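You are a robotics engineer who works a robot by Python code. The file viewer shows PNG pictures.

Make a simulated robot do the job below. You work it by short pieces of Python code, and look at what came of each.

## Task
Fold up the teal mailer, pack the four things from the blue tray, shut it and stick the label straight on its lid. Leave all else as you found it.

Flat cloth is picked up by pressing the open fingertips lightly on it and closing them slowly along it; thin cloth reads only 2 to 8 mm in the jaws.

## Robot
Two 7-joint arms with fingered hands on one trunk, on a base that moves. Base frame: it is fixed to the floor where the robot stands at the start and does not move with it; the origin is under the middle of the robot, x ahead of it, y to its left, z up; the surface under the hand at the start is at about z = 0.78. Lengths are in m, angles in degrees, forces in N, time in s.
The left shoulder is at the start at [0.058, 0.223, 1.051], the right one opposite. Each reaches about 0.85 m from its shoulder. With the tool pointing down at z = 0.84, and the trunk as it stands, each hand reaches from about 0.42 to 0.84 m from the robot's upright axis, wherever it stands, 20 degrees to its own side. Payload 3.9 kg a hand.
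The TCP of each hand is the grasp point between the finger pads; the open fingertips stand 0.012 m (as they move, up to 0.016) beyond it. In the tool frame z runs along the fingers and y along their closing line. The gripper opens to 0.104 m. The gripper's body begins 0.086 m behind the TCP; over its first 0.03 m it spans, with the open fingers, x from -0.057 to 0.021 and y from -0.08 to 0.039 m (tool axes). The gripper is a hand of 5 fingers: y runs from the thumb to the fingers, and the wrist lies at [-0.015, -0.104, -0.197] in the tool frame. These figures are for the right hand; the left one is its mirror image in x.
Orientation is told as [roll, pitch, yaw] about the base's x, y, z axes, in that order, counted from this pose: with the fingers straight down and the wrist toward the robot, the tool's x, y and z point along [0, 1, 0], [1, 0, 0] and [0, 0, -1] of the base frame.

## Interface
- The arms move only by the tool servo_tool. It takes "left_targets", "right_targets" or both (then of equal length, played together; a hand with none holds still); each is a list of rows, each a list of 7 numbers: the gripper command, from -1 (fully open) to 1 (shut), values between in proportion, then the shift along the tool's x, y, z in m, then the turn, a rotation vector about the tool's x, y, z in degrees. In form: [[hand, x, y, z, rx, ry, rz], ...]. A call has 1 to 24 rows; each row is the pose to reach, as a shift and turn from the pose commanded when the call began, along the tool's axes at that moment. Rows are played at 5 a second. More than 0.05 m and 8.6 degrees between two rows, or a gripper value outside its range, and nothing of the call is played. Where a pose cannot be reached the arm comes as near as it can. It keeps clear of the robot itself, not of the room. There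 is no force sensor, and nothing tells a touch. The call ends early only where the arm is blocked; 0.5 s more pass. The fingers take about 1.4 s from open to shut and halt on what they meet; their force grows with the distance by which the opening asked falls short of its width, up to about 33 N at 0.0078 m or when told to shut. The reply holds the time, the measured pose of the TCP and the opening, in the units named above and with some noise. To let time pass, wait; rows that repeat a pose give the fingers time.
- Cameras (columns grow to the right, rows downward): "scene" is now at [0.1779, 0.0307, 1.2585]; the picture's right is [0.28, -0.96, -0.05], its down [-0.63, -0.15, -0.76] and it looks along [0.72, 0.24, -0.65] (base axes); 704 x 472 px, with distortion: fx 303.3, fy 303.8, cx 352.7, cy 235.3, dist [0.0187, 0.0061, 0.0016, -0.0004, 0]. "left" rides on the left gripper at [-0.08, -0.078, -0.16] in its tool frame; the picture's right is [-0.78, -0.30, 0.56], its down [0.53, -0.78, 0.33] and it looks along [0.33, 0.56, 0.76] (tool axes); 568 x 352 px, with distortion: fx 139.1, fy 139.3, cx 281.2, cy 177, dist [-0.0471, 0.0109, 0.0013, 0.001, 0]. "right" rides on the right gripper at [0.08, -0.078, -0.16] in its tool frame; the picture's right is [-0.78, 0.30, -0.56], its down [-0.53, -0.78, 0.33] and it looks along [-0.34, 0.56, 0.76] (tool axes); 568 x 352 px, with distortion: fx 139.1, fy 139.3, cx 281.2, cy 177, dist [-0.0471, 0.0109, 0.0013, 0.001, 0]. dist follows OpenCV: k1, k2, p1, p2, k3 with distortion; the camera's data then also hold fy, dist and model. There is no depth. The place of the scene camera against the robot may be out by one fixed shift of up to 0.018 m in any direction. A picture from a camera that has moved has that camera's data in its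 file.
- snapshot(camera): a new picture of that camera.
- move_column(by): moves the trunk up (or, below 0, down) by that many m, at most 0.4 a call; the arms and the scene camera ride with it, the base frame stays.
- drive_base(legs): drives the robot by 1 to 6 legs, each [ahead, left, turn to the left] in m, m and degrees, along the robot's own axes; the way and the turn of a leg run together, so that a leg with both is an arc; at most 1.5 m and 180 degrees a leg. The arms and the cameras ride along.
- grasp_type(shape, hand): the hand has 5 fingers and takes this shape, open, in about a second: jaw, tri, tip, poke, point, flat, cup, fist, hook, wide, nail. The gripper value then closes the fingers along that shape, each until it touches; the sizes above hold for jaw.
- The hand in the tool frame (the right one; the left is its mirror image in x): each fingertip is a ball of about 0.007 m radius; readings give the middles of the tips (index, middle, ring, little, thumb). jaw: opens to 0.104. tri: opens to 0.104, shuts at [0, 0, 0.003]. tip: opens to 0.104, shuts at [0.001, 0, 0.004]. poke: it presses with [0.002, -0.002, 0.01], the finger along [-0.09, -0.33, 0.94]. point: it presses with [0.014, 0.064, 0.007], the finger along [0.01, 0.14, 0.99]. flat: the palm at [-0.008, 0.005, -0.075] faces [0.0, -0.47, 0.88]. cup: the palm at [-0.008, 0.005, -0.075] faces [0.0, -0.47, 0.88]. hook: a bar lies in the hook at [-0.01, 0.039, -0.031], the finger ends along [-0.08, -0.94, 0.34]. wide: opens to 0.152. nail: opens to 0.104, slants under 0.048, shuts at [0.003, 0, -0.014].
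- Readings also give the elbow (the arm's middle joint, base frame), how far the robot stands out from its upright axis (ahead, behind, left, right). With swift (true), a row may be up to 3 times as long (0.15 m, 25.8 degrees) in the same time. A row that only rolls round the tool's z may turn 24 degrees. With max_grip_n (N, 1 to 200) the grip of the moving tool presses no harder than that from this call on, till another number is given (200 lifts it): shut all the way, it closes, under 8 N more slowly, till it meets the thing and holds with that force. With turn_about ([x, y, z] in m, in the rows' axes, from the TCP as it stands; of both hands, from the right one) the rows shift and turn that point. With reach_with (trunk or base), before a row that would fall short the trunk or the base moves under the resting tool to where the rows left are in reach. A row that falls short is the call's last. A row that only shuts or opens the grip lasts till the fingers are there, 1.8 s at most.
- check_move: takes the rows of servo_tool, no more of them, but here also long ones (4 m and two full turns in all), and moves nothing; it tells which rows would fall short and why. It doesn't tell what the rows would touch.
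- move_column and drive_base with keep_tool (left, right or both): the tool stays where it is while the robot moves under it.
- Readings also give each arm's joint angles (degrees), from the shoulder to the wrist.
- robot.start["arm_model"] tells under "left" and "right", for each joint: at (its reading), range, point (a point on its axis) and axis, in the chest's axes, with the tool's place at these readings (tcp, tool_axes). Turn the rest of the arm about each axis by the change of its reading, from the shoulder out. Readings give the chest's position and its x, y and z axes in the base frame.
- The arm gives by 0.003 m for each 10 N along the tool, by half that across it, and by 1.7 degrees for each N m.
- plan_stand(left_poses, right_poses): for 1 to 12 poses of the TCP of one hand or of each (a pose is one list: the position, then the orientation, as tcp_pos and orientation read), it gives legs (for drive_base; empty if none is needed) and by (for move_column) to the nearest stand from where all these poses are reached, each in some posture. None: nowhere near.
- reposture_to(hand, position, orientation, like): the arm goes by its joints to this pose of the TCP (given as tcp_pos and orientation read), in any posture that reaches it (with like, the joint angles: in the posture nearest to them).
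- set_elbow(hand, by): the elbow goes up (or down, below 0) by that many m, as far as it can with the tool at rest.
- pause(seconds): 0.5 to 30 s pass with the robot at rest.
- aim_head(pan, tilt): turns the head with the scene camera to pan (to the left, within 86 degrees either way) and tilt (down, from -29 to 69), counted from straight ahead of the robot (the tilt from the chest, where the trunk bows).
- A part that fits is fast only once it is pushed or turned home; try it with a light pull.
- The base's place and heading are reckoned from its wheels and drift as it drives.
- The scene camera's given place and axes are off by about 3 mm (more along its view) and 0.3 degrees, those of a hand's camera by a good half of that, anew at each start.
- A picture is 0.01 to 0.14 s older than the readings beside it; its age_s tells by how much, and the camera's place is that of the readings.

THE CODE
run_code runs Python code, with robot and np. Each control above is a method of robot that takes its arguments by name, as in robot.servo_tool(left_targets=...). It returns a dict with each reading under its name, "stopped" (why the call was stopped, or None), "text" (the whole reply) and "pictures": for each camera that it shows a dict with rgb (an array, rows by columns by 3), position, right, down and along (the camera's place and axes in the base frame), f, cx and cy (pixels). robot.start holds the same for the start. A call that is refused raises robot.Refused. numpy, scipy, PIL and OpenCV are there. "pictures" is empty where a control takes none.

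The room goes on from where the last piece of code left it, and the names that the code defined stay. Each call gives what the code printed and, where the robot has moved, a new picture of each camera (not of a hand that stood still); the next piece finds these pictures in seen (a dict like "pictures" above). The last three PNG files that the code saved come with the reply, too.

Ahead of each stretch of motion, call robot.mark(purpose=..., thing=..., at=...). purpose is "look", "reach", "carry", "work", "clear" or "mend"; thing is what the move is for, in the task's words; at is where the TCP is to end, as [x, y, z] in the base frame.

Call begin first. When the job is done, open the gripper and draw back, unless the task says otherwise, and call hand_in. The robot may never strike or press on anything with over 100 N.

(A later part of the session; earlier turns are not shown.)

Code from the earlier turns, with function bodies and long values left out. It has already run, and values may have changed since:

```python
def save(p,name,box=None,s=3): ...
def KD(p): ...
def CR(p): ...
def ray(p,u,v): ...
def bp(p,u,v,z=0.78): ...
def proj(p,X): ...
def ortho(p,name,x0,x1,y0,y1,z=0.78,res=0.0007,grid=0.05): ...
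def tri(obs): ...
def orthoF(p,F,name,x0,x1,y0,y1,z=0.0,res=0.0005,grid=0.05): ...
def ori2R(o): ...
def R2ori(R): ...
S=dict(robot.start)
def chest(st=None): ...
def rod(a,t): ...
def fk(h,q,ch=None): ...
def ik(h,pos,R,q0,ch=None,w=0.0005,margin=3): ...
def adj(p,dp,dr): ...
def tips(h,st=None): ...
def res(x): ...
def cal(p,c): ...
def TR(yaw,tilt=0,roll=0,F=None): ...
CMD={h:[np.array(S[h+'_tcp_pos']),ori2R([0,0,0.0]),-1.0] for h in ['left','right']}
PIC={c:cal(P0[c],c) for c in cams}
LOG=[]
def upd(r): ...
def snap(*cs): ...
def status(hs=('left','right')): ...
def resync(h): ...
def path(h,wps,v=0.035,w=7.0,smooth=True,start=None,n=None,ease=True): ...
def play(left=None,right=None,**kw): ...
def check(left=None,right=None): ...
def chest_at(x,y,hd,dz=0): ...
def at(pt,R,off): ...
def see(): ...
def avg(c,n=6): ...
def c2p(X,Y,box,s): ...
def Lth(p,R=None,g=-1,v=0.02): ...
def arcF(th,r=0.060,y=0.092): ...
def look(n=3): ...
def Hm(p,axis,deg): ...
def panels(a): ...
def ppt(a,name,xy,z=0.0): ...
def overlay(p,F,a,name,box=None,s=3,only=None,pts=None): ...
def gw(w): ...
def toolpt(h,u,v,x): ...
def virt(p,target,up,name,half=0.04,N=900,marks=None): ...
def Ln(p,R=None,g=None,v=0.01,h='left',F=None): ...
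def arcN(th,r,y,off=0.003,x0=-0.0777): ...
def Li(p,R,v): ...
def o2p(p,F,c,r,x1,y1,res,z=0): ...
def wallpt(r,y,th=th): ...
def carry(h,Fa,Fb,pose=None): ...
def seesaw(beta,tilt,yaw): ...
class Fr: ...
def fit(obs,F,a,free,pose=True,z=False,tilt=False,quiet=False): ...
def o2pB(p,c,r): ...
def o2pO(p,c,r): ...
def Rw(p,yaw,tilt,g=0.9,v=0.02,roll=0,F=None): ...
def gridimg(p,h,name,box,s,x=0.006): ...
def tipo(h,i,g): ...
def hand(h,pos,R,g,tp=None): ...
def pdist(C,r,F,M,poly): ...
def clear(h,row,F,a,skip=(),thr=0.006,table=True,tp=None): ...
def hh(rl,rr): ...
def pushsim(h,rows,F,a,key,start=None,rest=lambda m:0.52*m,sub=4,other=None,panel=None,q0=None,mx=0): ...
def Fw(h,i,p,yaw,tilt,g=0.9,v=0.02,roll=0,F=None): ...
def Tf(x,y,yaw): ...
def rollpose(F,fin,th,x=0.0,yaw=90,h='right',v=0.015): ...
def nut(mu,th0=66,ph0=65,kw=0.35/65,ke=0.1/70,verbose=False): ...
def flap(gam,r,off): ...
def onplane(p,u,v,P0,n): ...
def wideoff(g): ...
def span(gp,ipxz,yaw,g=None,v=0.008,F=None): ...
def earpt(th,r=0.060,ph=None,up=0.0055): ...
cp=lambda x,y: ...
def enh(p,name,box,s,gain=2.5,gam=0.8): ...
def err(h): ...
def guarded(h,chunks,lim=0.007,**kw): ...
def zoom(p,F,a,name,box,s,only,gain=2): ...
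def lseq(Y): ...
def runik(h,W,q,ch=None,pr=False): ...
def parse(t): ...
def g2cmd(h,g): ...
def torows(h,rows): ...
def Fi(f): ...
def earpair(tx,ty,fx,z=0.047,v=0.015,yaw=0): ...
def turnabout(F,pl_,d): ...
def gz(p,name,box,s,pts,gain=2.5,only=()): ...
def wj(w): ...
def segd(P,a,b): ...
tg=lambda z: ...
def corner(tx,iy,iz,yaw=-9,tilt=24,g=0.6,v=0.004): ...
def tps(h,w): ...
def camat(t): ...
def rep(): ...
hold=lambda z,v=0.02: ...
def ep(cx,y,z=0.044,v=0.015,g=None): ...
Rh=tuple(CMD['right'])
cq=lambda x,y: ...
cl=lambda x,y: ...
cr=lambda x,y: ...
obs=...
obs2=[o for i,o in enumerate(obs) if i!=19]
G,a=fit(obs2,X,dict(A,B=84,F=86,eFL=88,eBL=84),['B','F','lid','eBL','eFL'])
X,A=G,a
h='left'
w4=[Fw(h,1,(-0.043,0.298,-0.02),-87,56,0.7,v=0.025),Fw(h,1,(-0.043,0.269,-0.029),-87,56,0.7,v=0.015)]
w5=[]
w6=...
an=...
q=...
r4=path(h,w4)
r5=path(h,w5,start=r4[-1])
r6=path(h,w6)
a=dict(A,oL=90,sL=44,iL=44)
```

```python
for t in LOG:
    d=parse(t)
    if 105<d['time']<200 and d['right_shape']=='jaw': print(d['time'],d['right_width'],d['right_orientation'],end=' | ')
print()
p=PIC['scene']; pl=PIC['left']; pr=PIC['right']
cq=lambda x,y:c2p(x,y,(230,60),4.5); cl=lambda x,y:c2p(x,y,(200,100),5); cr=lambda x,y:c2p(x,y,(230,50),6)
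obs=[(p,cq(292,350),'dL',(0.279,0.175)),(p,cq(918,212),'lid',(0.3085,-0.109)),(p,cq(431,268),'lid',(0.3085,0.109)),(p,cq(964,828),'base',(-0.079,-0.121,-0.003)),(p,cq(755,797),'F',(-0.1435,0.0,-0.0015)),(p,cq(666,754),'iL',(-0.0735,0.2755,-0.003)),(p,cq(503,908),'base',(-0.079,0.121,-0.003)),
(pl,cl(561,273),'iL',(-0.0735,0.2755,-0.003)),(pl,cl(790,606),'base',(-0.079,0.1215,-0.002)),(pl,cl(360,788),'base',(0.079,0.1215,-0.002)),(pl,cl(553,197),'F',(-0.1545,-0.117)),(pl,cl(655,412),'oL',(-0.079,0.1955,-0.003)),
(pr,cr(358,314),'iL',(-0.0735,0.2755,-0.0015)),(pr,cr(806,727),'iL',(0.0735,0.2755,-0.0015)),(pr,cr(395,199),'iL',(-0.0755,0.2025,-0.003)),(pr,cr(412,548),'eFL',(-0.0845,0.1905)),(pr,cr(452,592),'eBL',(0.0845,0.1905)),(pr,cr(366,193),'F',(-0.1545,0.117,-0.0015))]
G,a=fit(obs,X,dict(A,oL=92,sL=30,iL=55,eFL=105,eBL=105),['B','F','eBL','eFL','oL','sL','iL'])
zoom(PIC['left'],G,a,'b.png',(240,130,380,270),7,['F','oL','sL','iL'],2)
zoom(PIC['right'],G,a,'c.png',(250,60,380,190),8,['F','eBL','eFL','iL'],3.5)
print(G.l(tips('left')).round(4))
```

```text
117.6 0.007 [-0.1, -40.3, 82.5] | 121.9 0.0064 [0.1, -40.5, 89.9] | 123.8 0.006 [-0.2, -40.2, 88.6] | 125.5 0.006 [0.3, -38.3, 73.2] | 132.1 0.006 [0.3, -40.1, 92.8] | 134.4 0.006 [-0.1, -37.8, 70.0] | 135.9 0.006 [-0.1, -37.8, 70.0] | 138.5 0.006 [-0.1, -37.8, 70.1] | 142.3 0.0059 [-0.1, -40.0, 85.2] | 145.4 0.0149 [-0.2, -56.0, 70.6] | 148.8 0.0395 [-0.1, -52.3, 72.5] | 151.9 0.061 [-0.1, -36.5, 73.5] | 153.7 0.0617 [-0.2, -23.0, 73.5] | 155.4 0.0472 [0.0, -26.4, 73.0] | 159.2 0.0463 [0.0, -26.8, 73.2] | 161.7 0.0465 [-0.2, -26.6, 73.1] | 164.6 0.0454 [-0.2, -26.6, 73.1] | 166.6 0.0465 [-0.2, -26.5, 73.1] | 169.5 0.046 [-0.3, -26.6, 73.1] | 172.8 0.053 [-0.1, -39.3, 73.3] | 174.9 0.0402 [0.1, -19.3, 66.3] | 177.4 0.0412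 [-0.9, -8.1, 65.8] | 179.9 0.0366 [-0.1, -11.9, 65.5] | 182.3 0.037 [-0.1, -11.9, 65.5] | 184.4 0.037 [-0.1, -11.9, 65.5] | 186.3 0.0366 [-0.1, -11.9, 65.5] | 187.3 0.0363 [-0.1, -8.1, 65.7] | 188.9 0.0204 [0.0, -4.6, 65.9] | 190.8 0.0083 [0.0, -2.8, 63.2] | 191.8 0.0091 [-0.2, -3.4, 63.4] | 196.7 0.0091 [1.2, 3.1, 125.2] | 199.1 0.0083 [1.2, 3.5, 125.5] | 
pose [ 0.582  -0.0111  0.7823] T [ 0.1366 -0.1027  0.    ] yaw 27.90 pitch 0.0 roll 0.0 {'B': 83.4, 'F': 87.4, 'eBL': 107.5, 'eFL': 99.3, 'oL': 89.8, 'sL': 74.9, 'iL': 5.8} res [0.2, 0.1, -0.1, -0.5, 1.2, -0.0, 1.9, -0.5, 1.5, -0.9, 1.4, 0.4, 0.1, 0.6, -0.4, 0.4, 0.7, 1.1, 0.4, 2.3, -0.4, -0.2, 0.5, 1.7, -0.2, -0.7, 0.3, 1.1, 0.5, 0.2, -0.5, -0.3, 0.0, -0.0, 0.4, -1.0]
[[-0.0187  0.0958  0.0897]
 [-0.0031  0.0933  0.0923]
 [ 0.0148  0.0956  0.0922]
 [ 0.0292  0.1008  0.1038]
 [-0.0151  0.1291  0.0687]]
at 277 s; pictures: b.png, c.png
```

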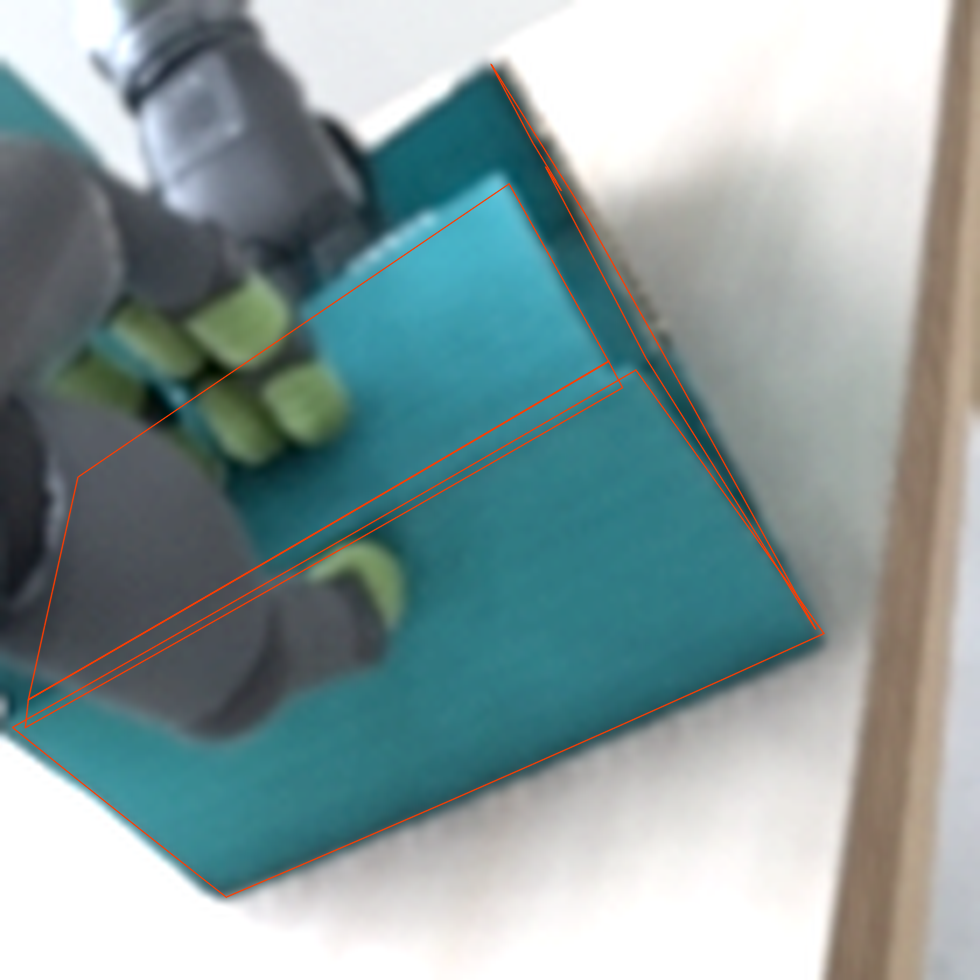

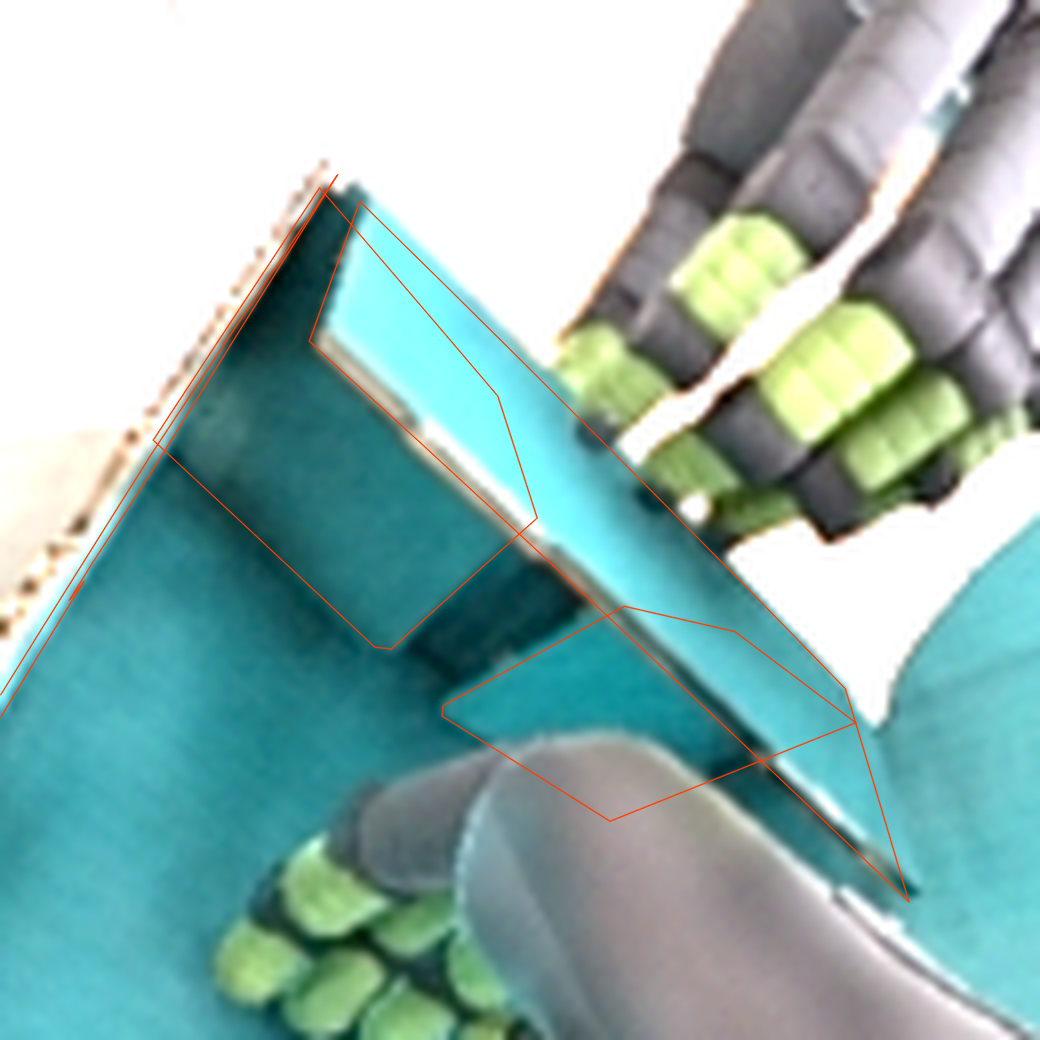

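```python
X=G; A.update(B=83.6,F=86,eBL=107,eFL=99,oL=90,sL=50,iL=31)
def tool_tips(h): 
    return (tips(h)-np.array(S[h+'_tcp_pos']))@ori2R(S[h+'_orientation'])
TL=tool_tips('left'); print(TL.round(4))
def bythumb(ty,tz,tilt,g,x=-0.013,v=0.004,tp=None):
    tp=TL if tp is None else tp
    R=TR(-90,tilt,0,X); return (X.w((x,ty,tz))-R@tp[4],R,g,v)
print(X.l(CMD['left'][0]+TL@CMD['left'][1].T).round(4))
g0=CMD['left'][2]
w=bythumb(0.1328,0.0645,32,g0,x=-0.0145); print(X.l(w[0]+TL@w[1].T).round(4))
robot.mark(purpose='work',thing='teal mailer: left inner wall',at=w[0].tolist())
play(left=path(h,[w],n=3,ease=False)); status(); look(4)
print(X.l(tips('left')).round(4),X.l(tips('right')).round(3))
a=dict(A,oL=87,eFL=91,eBL=90)
zoom(PIC['left'],X,a,'b.png',(240,130,380,270),7,['F','oL','sL','iL'],2)
zoom(PIC['right'],X,a,'c.png',(250,60,380,190),8,['F','eBL','eFL','iL'],3.5)
```

```text
[[-0.0048  0.0195  0.0028]
 [ 0.0107  0.0232  0.002 ]
 [ 0.0287  0.0213  0.0007]
 [ 0.043   0.0236 -0.0119]
 [-0.0009 -0.0198  0.0017]]
[[-0.0184  0.0944  0.0868]
 [-0.0029  0.0917  0.0895]
 [ 0.0151  0.094   0.0896]
 [ 0.0294  0.099   0.1013]
 [-0.0145  0.1277  0.066 ]]
[[-0.0184  0.0989  0.0844]
 [-0.0029  0.0962  0.087 ]
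 [ 0.0151  0.0985  0.0871]
 [ 0.0294  0.1032  0.099 ]
 [-0.0145  0.1328  0.0645]]
left B [-0.0849  0.0272  0.0787] ori [-0.5, -32.0, -61.9] err [-1.7  0.3 -0. ] 0.4 deg w 0.0446 wide q [74.8, 39.2, -96.0, 82.5, -21.7, 29.7, 88.9]
right B [-0.0448 -0.1224  0.0143] ori [0.1, -0.3, 117.1] err [2.1 4.1 7.5] 0.3 deg w 0.0623 jaw q [60.5, 16.6, -45.7, 48.5, 82.4, -86.4, -83.5]
t 277.7 stopped None chest [0.0107, -0.086, 1.1602]
[[-0.0206  0.0902  0.0894]
 [-0.0037  0.0912  0.0895]
 [ 0.013   0.0924  0.0924]
 [ 0.0268  0.0957  0.104 ]
 [-0.0151  0.1426  0.0576]] [[-0.013  0.     0.008]
 [ 0.005  0.004  0.009]
 [ 0.022  0.004  0.011]
 [ 0.035  0.006  0.026]
 [-0.008 -0.077  0.009]]
at 278 s; pictures: scene, left, b.png, c.png
```

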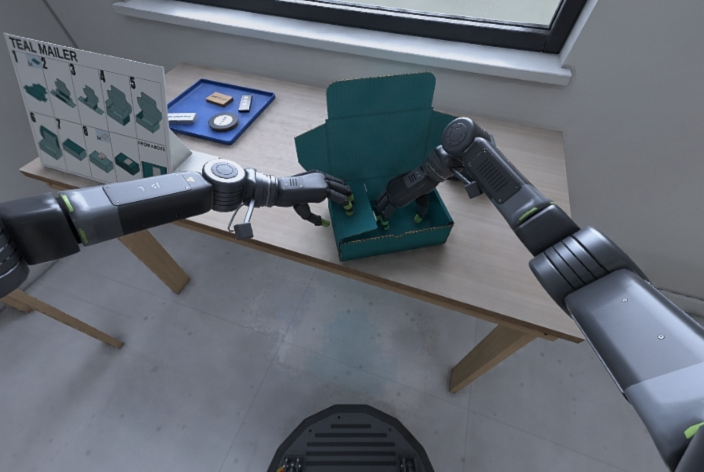

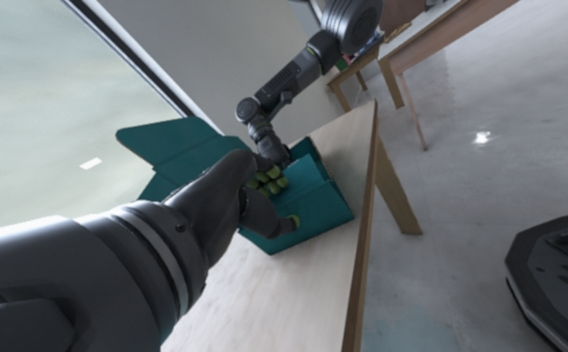

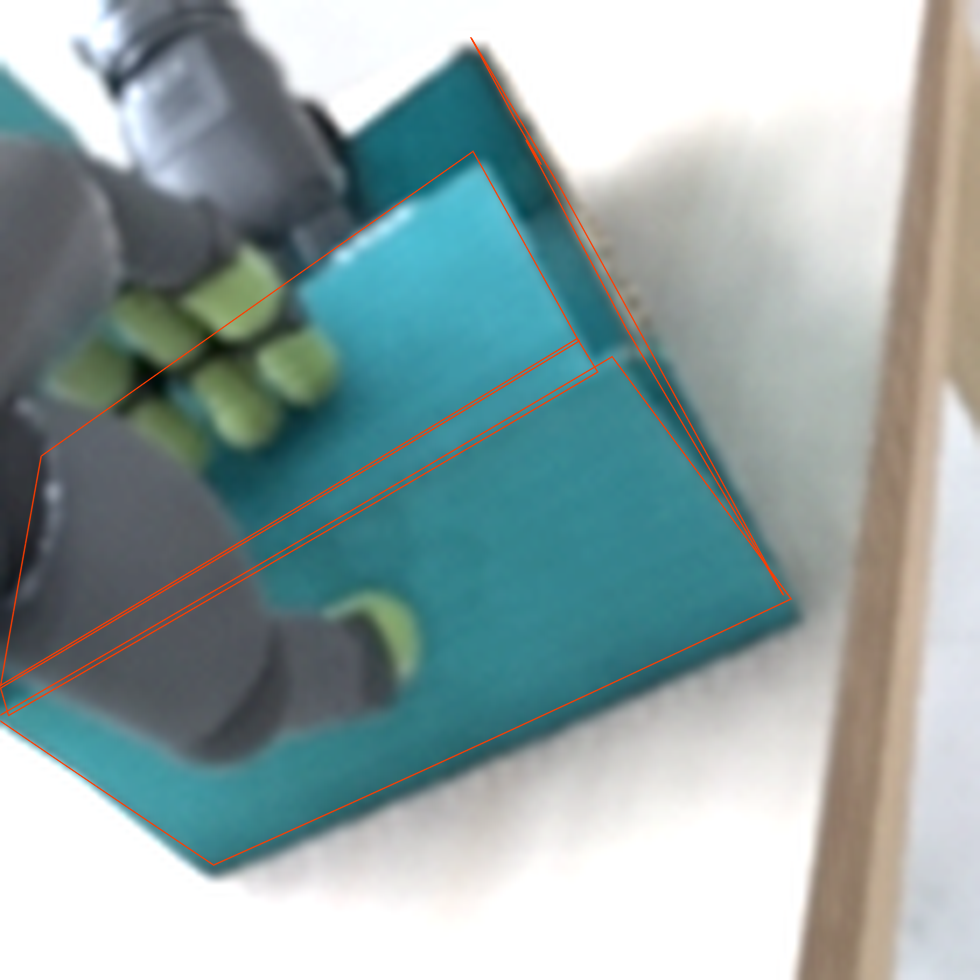

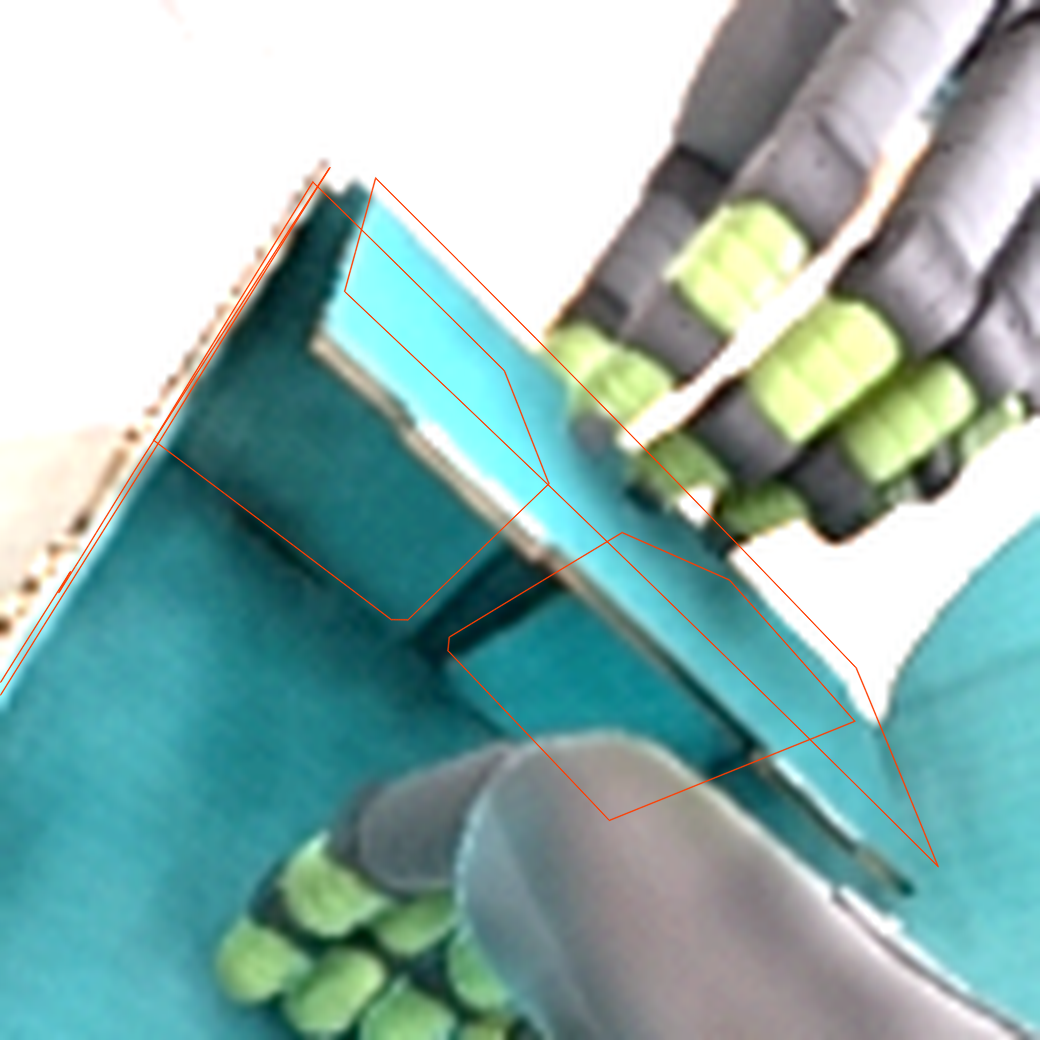

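```python
print(tool_tips('left').round(4)); print(X.l(CMD['left'][0]+np.array([tipo('left',i,g0) for i in range(5)])@CMD['left'][1].T).round(4))
wo=Fw(h,1,(-0.004,0.0935,0.0885),-90,36,-1.0,v=0.008)
print(tps(h,wo).round(3),clear(h,wo,X,A,thr=0.01))
ro=path(h,[wo],n=7); 
robot.mark(purpose='mend',thing='teal mailer: left inner wall',at=wo[0].tolist())
play(left=ro); print(X.l(tips('left')).round(4)); status(['left']); look(3)
a=dict(A,oL=88,eFL=91,eBL=90,sL=55,iL=30)
zoom(PIC['right'],X,a,'c.png',(250,60,380,190),8,['F','eBL','eFL','iL'],3.5)
print(tool_tips('left').round(4), np.array([tipo('left',i,-1) for i in range(5)]).round(4))
```

```text
[[-0.0057  0.0304  0.0037]
 [ 0.0112  0.0297  0.003 ]
 [ 0.0279  0.0302 -0.0002]
 [ 0.0416  0.0337 -0.0119]
 [-0.     -0.0309  0.0029]]
[[-0.0196  0.0895  0.0894]
 [-0.0026  0.0888  0.0893]
 [ 0.0138  0.0905  0.0929]
 [ 0.0288  0.0987  0.1056]
 [-0.0136  0.142   0.0578]]
[[-0.021  0.094  0.089]
 [-0.004  0.093  0.089]
 [ 0.013  0.095  0.092]
 [ 0.028  0.109  0.106]
 [-0.015  0.191  0.02 ]] ['iL:mid1.00 -3']
[[-0.0244  0.0927  0.0921]
 [-0.0064  0.0891  0.0912]
 [ 0.0099  0.0955  0.0905]
 [ 0.0249  0.1093  0.1016]
 [-0.0176  0.1913  0.018 ]]
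left B [-0.0931  0.0518  0.0572] ori [-0.5, -36.3, -62.0] err [-2.6 -1.2 -2.2] 0.5 deg w 0.1069 wide q [66.5, 42.1, -89.3, 80.5, -18.4, 34.8, 79.7]
t 279.6 stopped None chest [0.0106, -0.0858, 1.1602]
[[-0.0066  0.0631  0.0003]
 [ 0.0114  0.0655  0.003 ]
 [ 0.0277  0.06   -0.0004]
 [ 0.0426  0.0554 -0.0176]
 [ 0.0004 -0.0602  0.0015]] [[-0.006  0.059  0.003]
 [ 0.011  0.059  0.004]
 [ 0.028  0.06   0.   ]
 [ 0.043  0.057 -0.019]
 [-0.    -0.06   0.002]]
at 280 s; pictures: scene, left, c.png
```

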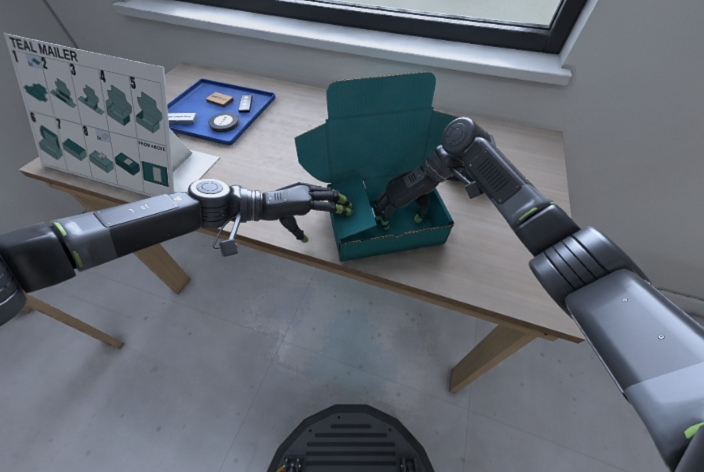

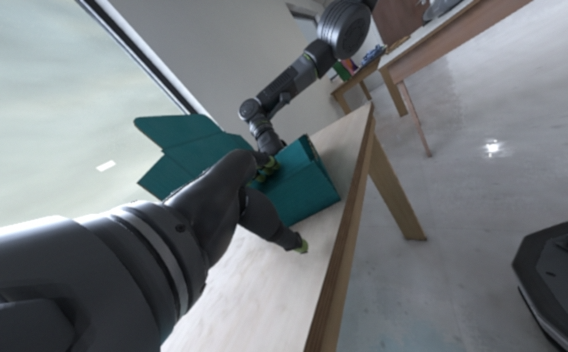

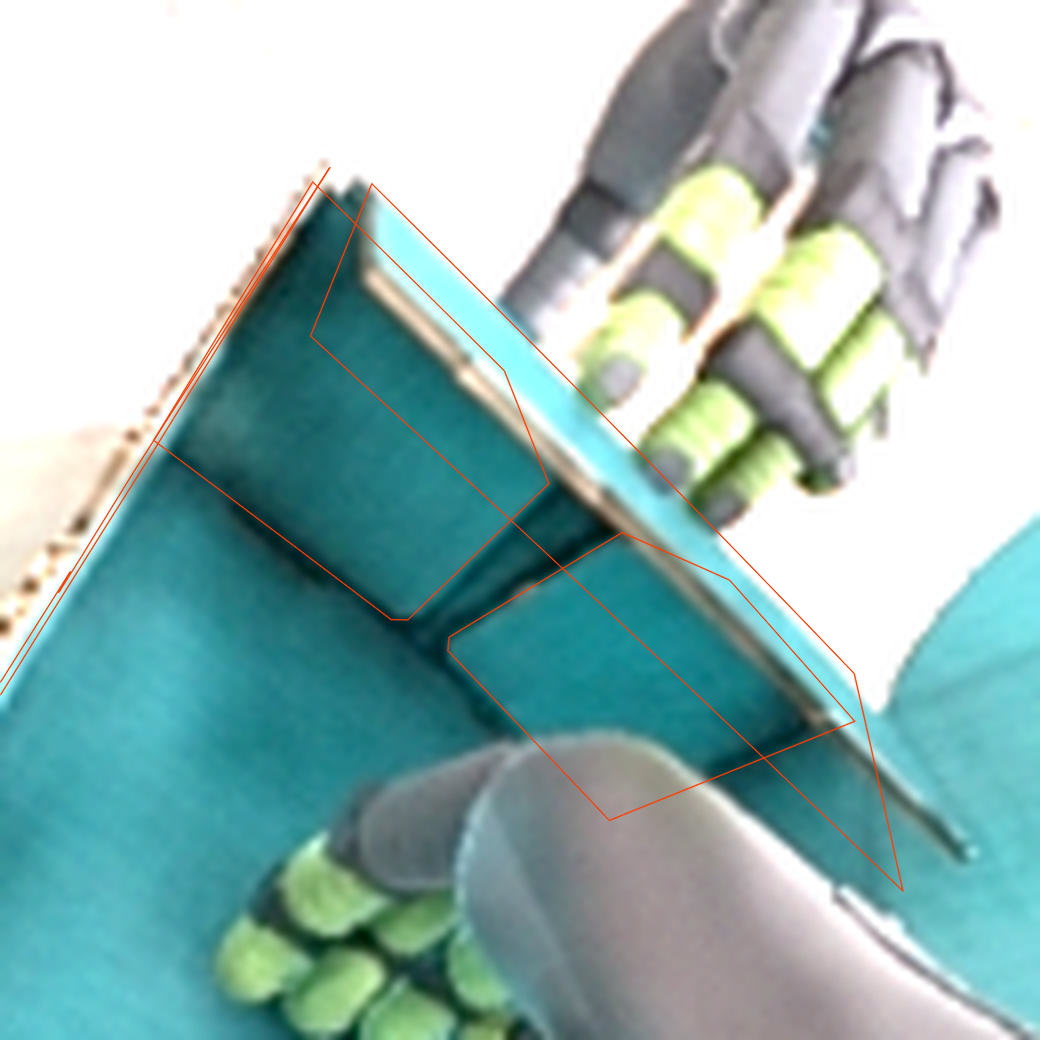

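```python
r=upd(robot.grasp_type(shape='jaw',hand='left')); LOG.append(r['text']); CMD['left'][2]=-1.0
print(X.l(tips('left')).round(4),S['left_shape'],S['left_width'])
def rp(f,t,x=-0.004,v=0.005): return rollpose(X,f,t,x=x,h='left',v=v)
wc=[Fw(h,1,(-0.004,0.0925,0.088),-90,33,0.0,v=0.008),rp((-0.0275,0.082),(0.0128,0.059),v=0.004)]
print([round(w[2],2) for w in wc],[R2ori(w[1]).round() for w in wc])
rc=path(h,wc[:1],n=6,ease=False); rc+=path(h,wc[1:],start=rc[-1],n=3,ease=False)
robot.mark(purpose='work',thing='teal mailer: left inner wall',at=wc[-1][0].tolist())
play(left=rc); print(X.l(tips('left')).round(4)); status(); look(3)
a=dict(A,oL=87,eFL=91,eBL=90,sL=60,iL=43)
zoom(PIC['right'],X,a,'c.png',(250,60,380,190),8,['F','eBL','eFL','iL'],3.5)
zoom(PIC['left'],X,a,'b.png',(240,130,380,270),7,['F','oL','sL','iL'],2)
```

```text
[[-0.0227  0.0944  0.0913]
 [-0.0065  0.0909  0.0917]
 [ 0.011   0.0954  0.093 ]
 [ 0.0262  0.1098  0.1062]
 [-0.0164  0.1913  0.0205]] jaw 0.0983
[0.0, 0.4] [array([  0., -33., -62.]), array([ -0., -30., -62.])]
[[-0.0229  0.0887  0.0813]
 [-0.0056  0.0771  0.0902]
 [ 0.0112  0.0933  0.0861]
 [ 0.027   0.0972  0.0967]
 [-0.017   0.1345  0.0582]]
left B [-0.0849  0.0232  0.076 ] ori [-0.2, -29.9, -62.4] err [-0.4 -0.9 -0.3] 0.5 deg w 0.043 jaw q [77.0, 38.2, -98.7, 82.7, -23.3, 28.7, 91.3]
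right B [-0.0448 -0.1224  0.0143] ori [0.1, -0.3, 117.1] err [2.1 4.1 7.5] 0.3 deg w 0.0624 jaw q [60.5, 16.6, -45.7, 48.5, 82.4, -86.4, -83.4]
t 282.9 stopped None chest [0.0107, -0.0862, 1.1602]
at 283 s; pictures: scene, left, c.png, b.png
```

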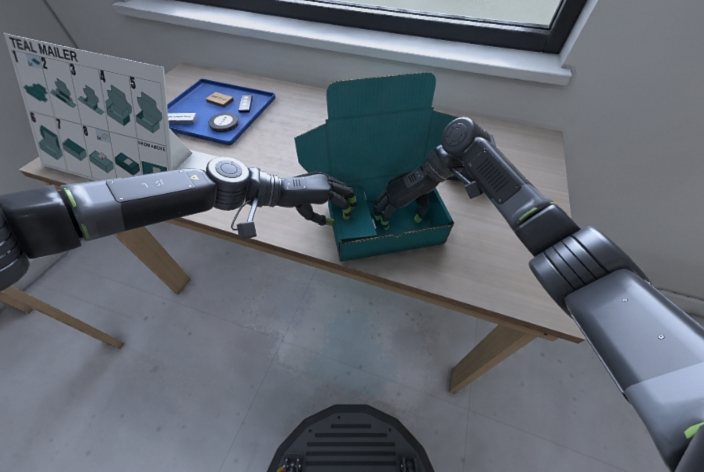

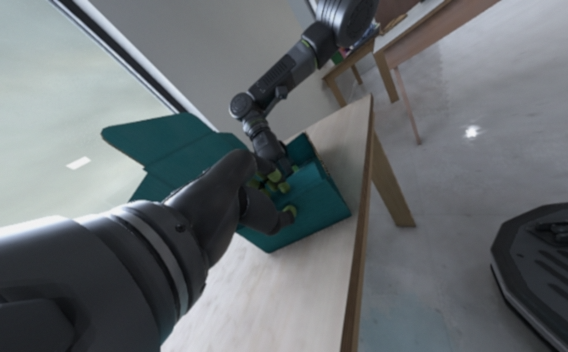

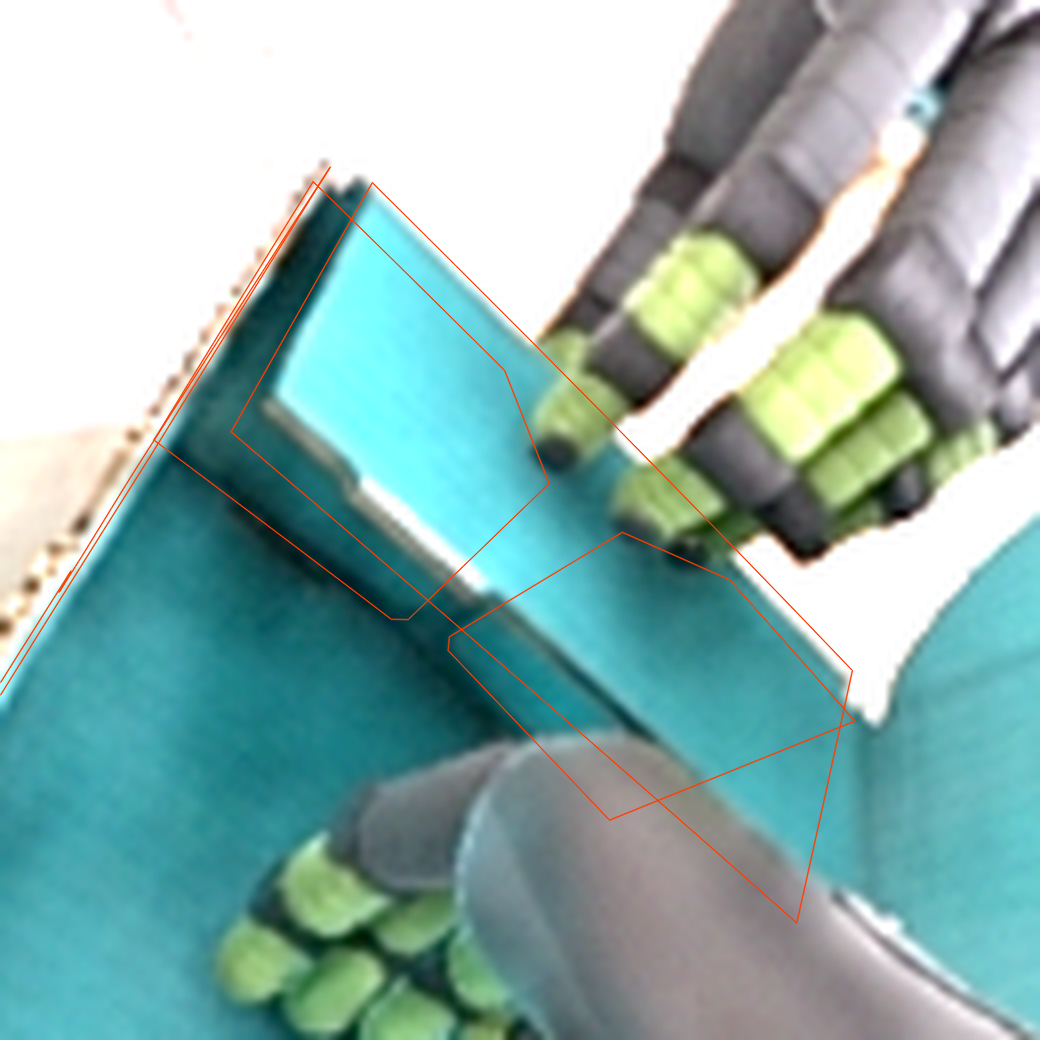

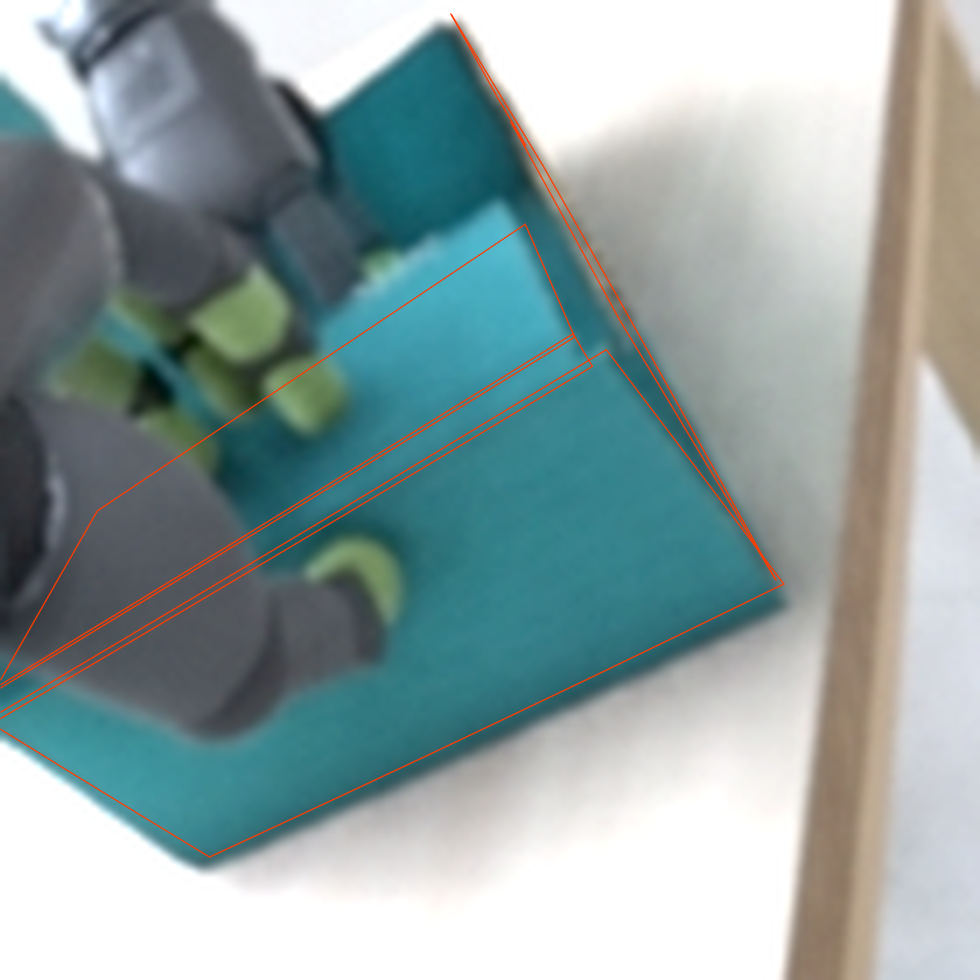

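```python
TL=tool_tips('left'); g0=CMD['left'][2]
w=bythumb(0.1318,0.038,33,g0,x=-0.016,v=0.0045); print(X.l(w[0]+TL@w[1].T).round(4))
robot.mark(purpose='work',thing='teal mailer: left inner wall',at=w[0].tolist())
play(left=path(h,[w],n=5,ease=False)); status(); look(3)
print(X.l(tips('left')).round(4),X.l(tips('right')).round(3))
a=dict(A,oL=88,eFL=91,eBL=90,sL=70,iL=62)
zoom(PIC['right'],X,a,'c.png',(250,60,380,190),8,['F','eBL','eFL','iL'],3.5)
zoom(PIC['left'],X,a,'b.png',(240,110,380,270),6,['F','oL','sL','iL'],2)
```

```text
[[-0.0217  0.0873  0.0635]
 [-0.0043  0.0763  0.0731]
 [ 0.0124  0.0924  0.0681]
 [ 0.0281  0.097   0.0786]
 [-0.016   0.1318  0.038 ]]
left B [-0.082   0.0249  0.0616] ori [0.1, -33.1, -61.9] err [0.5 3.5 4.7] 0.3 deg w 0.0331 jaw q [71.0, 37.9, -93.5, 79.9, -21.2, 30.5, 85.3]
right B [-0.0451 -0.1223  0.0143] ori [0.0, -0.3, 117.0] err [1.8 4.1 7.5] 0.4 deg w 0.0629 jaw q [60.4, 16.6, -45.6, 48.4, 82.4, -86.3, -83.6]
t 284.8 stopped None chest [0.0119, -0.0852, 1.1598]
[[-0.0194  0.0963  0.0661]
 [-0.0014  0.0876  0.0727]
 [ 0.0141  0.099   0.0702]
 [ 0.0309  0.1033  0.0817]
 [-0.0122  0.1282  0.048 ]] [[-0.013  0.001  0.008]
 [ 0.004  0.004  0.009]
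 [ 0.021  0.004  0.012]
 [ 0.035  0.006  0.026]
 [-0.007 -0.078  0.009]]
at 285 s; pictures: scene, left, c.png, b.png
```

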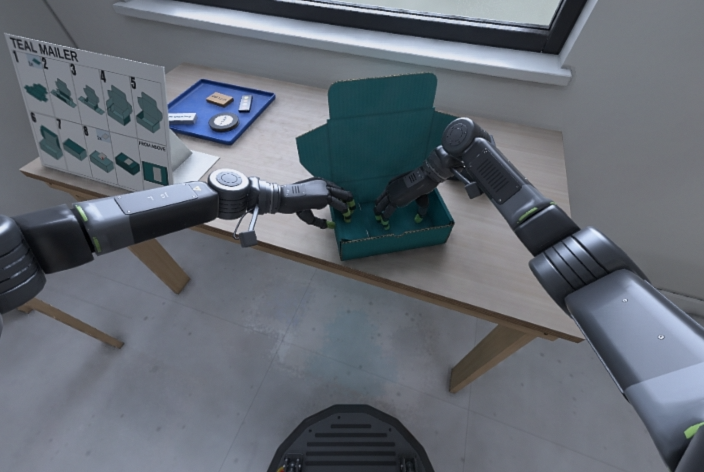

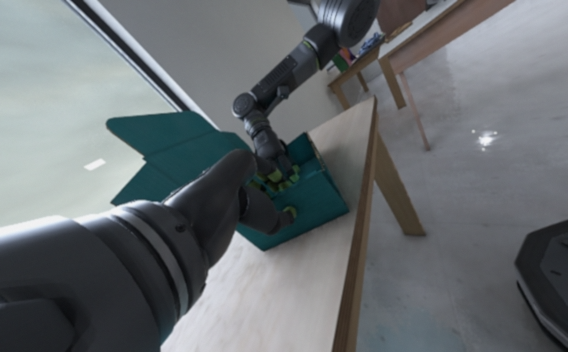

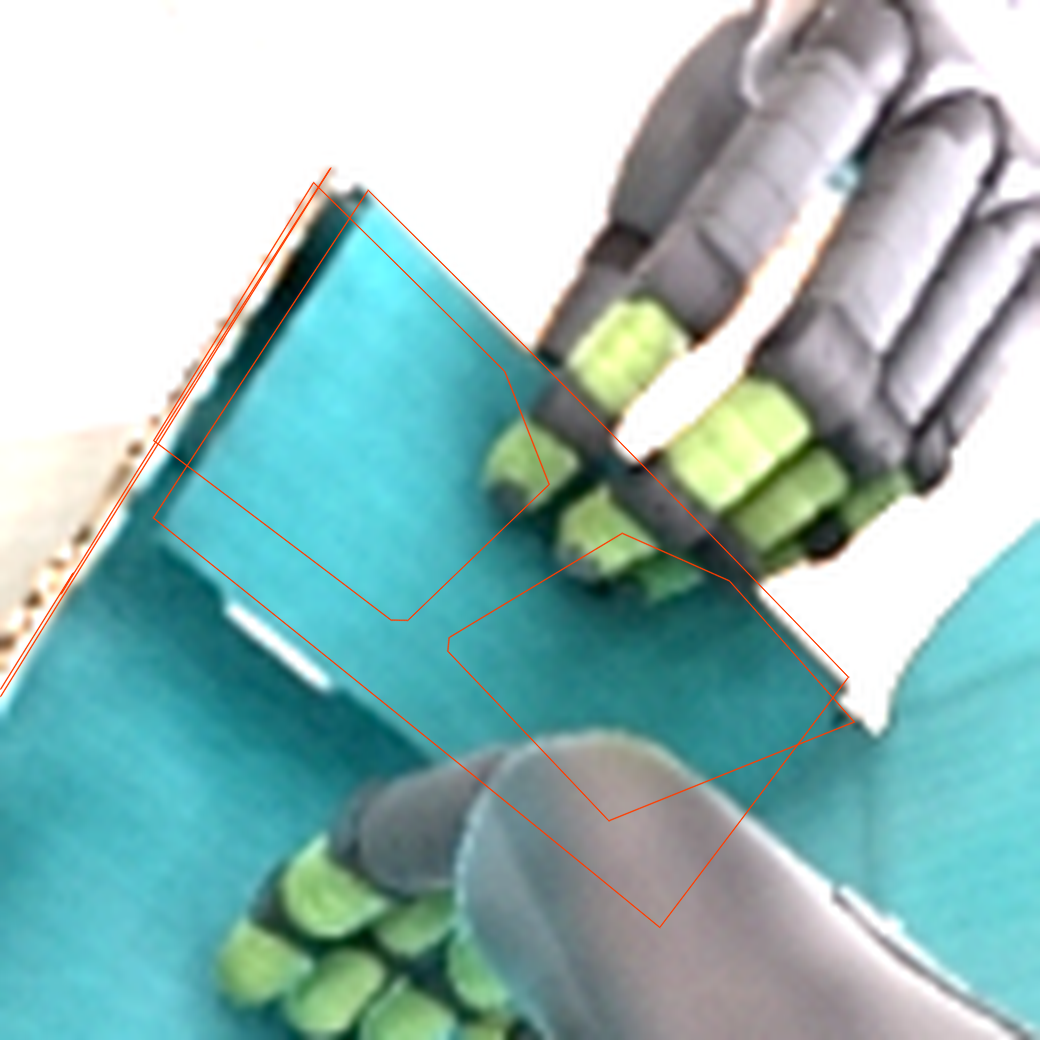

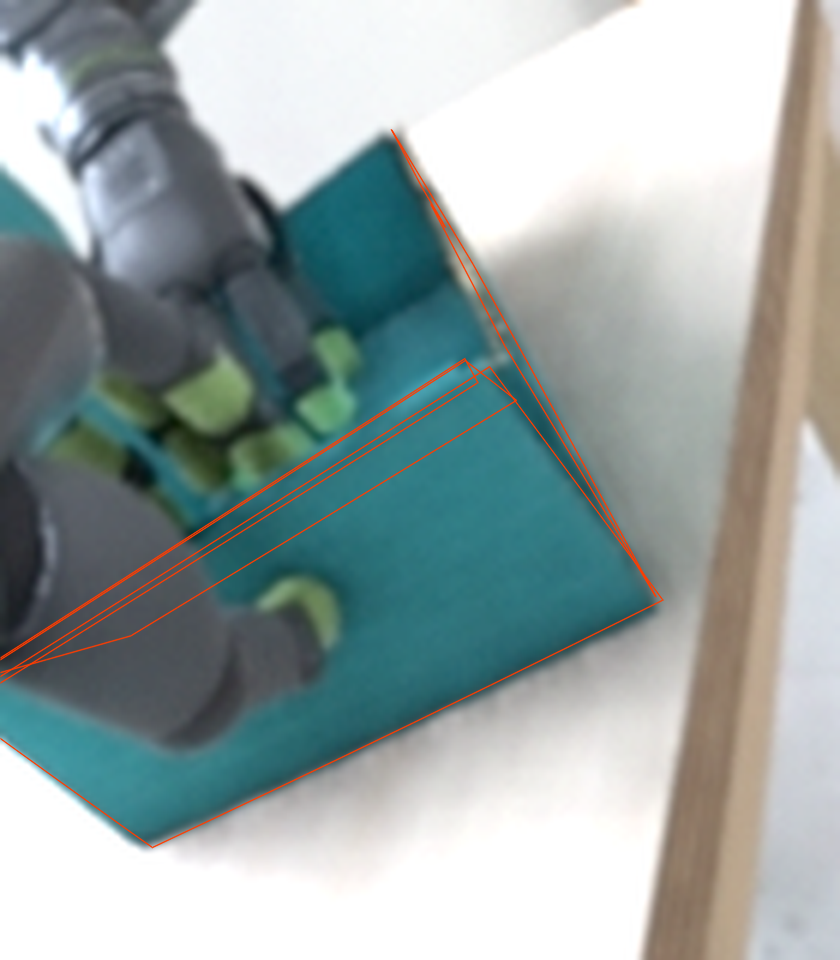

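```python
w9=[rp((-0.0335,0.057),(0.0102,0.046),x=-0.003,v=0.005),rp((-0.0335,0.043),(0.0098,0.038),x=-0.002,v=0.005),rp((-0.031,0.033),(0.0096,0.030),x=-0.002,v=0.005),rp((-0.025,0.026),(0.0095,0.024),x=-0.002,v=0.005)]
print([round(w[2],2) for w in w9],[R2ori(w[1]).round() for w in w9])
q=S['left_joint angles']
for w in w9:
    q,e,ea,pts=ik(h,w[0],w[1],q); print(clear(h,w,X,dict(A,oL=90,sL=85,iL=70,eFL=90,eBL=90),thr=0.008),hh(w,Rh),round(e*1000),q.round())
robot.mark(purpose='work',thing='teal mailer: left inner wall',at=w9[-1][0].tolist())
ok=guarded(h,[w9[:2],w9[2:]],lim=0.0085); status(); look(4)
print(X.l(tips('left')).round(4),X.l(tips('right')).round(3))
a=dict(A,oL=90,eFL=90,eBL=90,sL=80,iL=88)
zoom(PIC['right'],X,a,'c.png',(250,60,380,190),8,['F','iL','slotFL','slotBL'],3.5)
overlay(PIC['scene'],X,a,'a.png',(280,150,480,290),6,only=['F','iL','oL'])
```

```text
[0.43, 0.46, 0.51, 0.63] [array([  0., -14., -62.]), array([  0.,  -7., -62.]), array([  0.,  -4., -62.]), array([  0.,  -3., -62.])]
['eFL:th1.00 5', 'oL:th1.00 2', 'iL:idx1.00 7'] mid0.83-mid0.44 67 0 [  92.   29. -119.   81.  -28.   24.  107.]
['eFL:th1.00 4', 'oL:th1.00 1', 'iL:idx1.00 1'] mid0.83-mid0.56 61 0 [  98.   23. -127.   79.  -29.   24.  114.]
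['eFL:th1.00 4', 'oL:th1.00 1', 'iL:idx1.00 -5'] mid0.78-mid0.56 61 0 [  98.   21. -129.   78.  -30.   24.  116.]
['eFL:th1.00 4', 'oL:th1.00 1', 'iL:idx0.94 -7'] mid0.67-mid0.56 65 0 [  98.   21. -129.   78.  -30.   24.  116.]
0 err 4.3 w 0.0251 [[-0.001, 0.089, 0.048], [-0.014, 0.127, 0.045]]
1 err 2.4 w 0.0215 [[-0.001, 0.094, 0.029], [-0.013, 0.127, 0.027]]
left B [-0.0809  0.0214  0.0333] ori [0.1, -3.5, -62.0] err [ 1.1 -0.7  2. ] 0.2 deg w 0.0215 jaw q [97.9, 21.3, -128.8, 78.8, -31.6, 23.9, 117.7]
right B [-0.0454 -0.1227  0.0149] ori [0.1, -0.3, 117.1] err [1.7 3.6 8.1] 0.3 deg w 0.0633 jaw q [60.5, 16.6, -45.7, 48.6, 82.4, -86.4, -83.4]
t 288.8 stopped None chest [0.0125, -0.0861, 1.1599]
[[-0.0175  0.0947  0.0276]
 [-0.0012  0.0936  0.029 ]
 [ 0.0158  0.0947  0.0328]
 [ 0.0309  0.0961  0.0446]
 [-0.0125  0.1274  0.0269]] [[-0.013  0.001  0.008]
 [ 0.004  0.004  0.01 ]
 [ 0.021  0.004  0.012]
 [ 0.034  0.006  0.027]
 [-0.009 -0.078  0.009]]
at 289 s; pictures: scene, left, c.png, a.png
```

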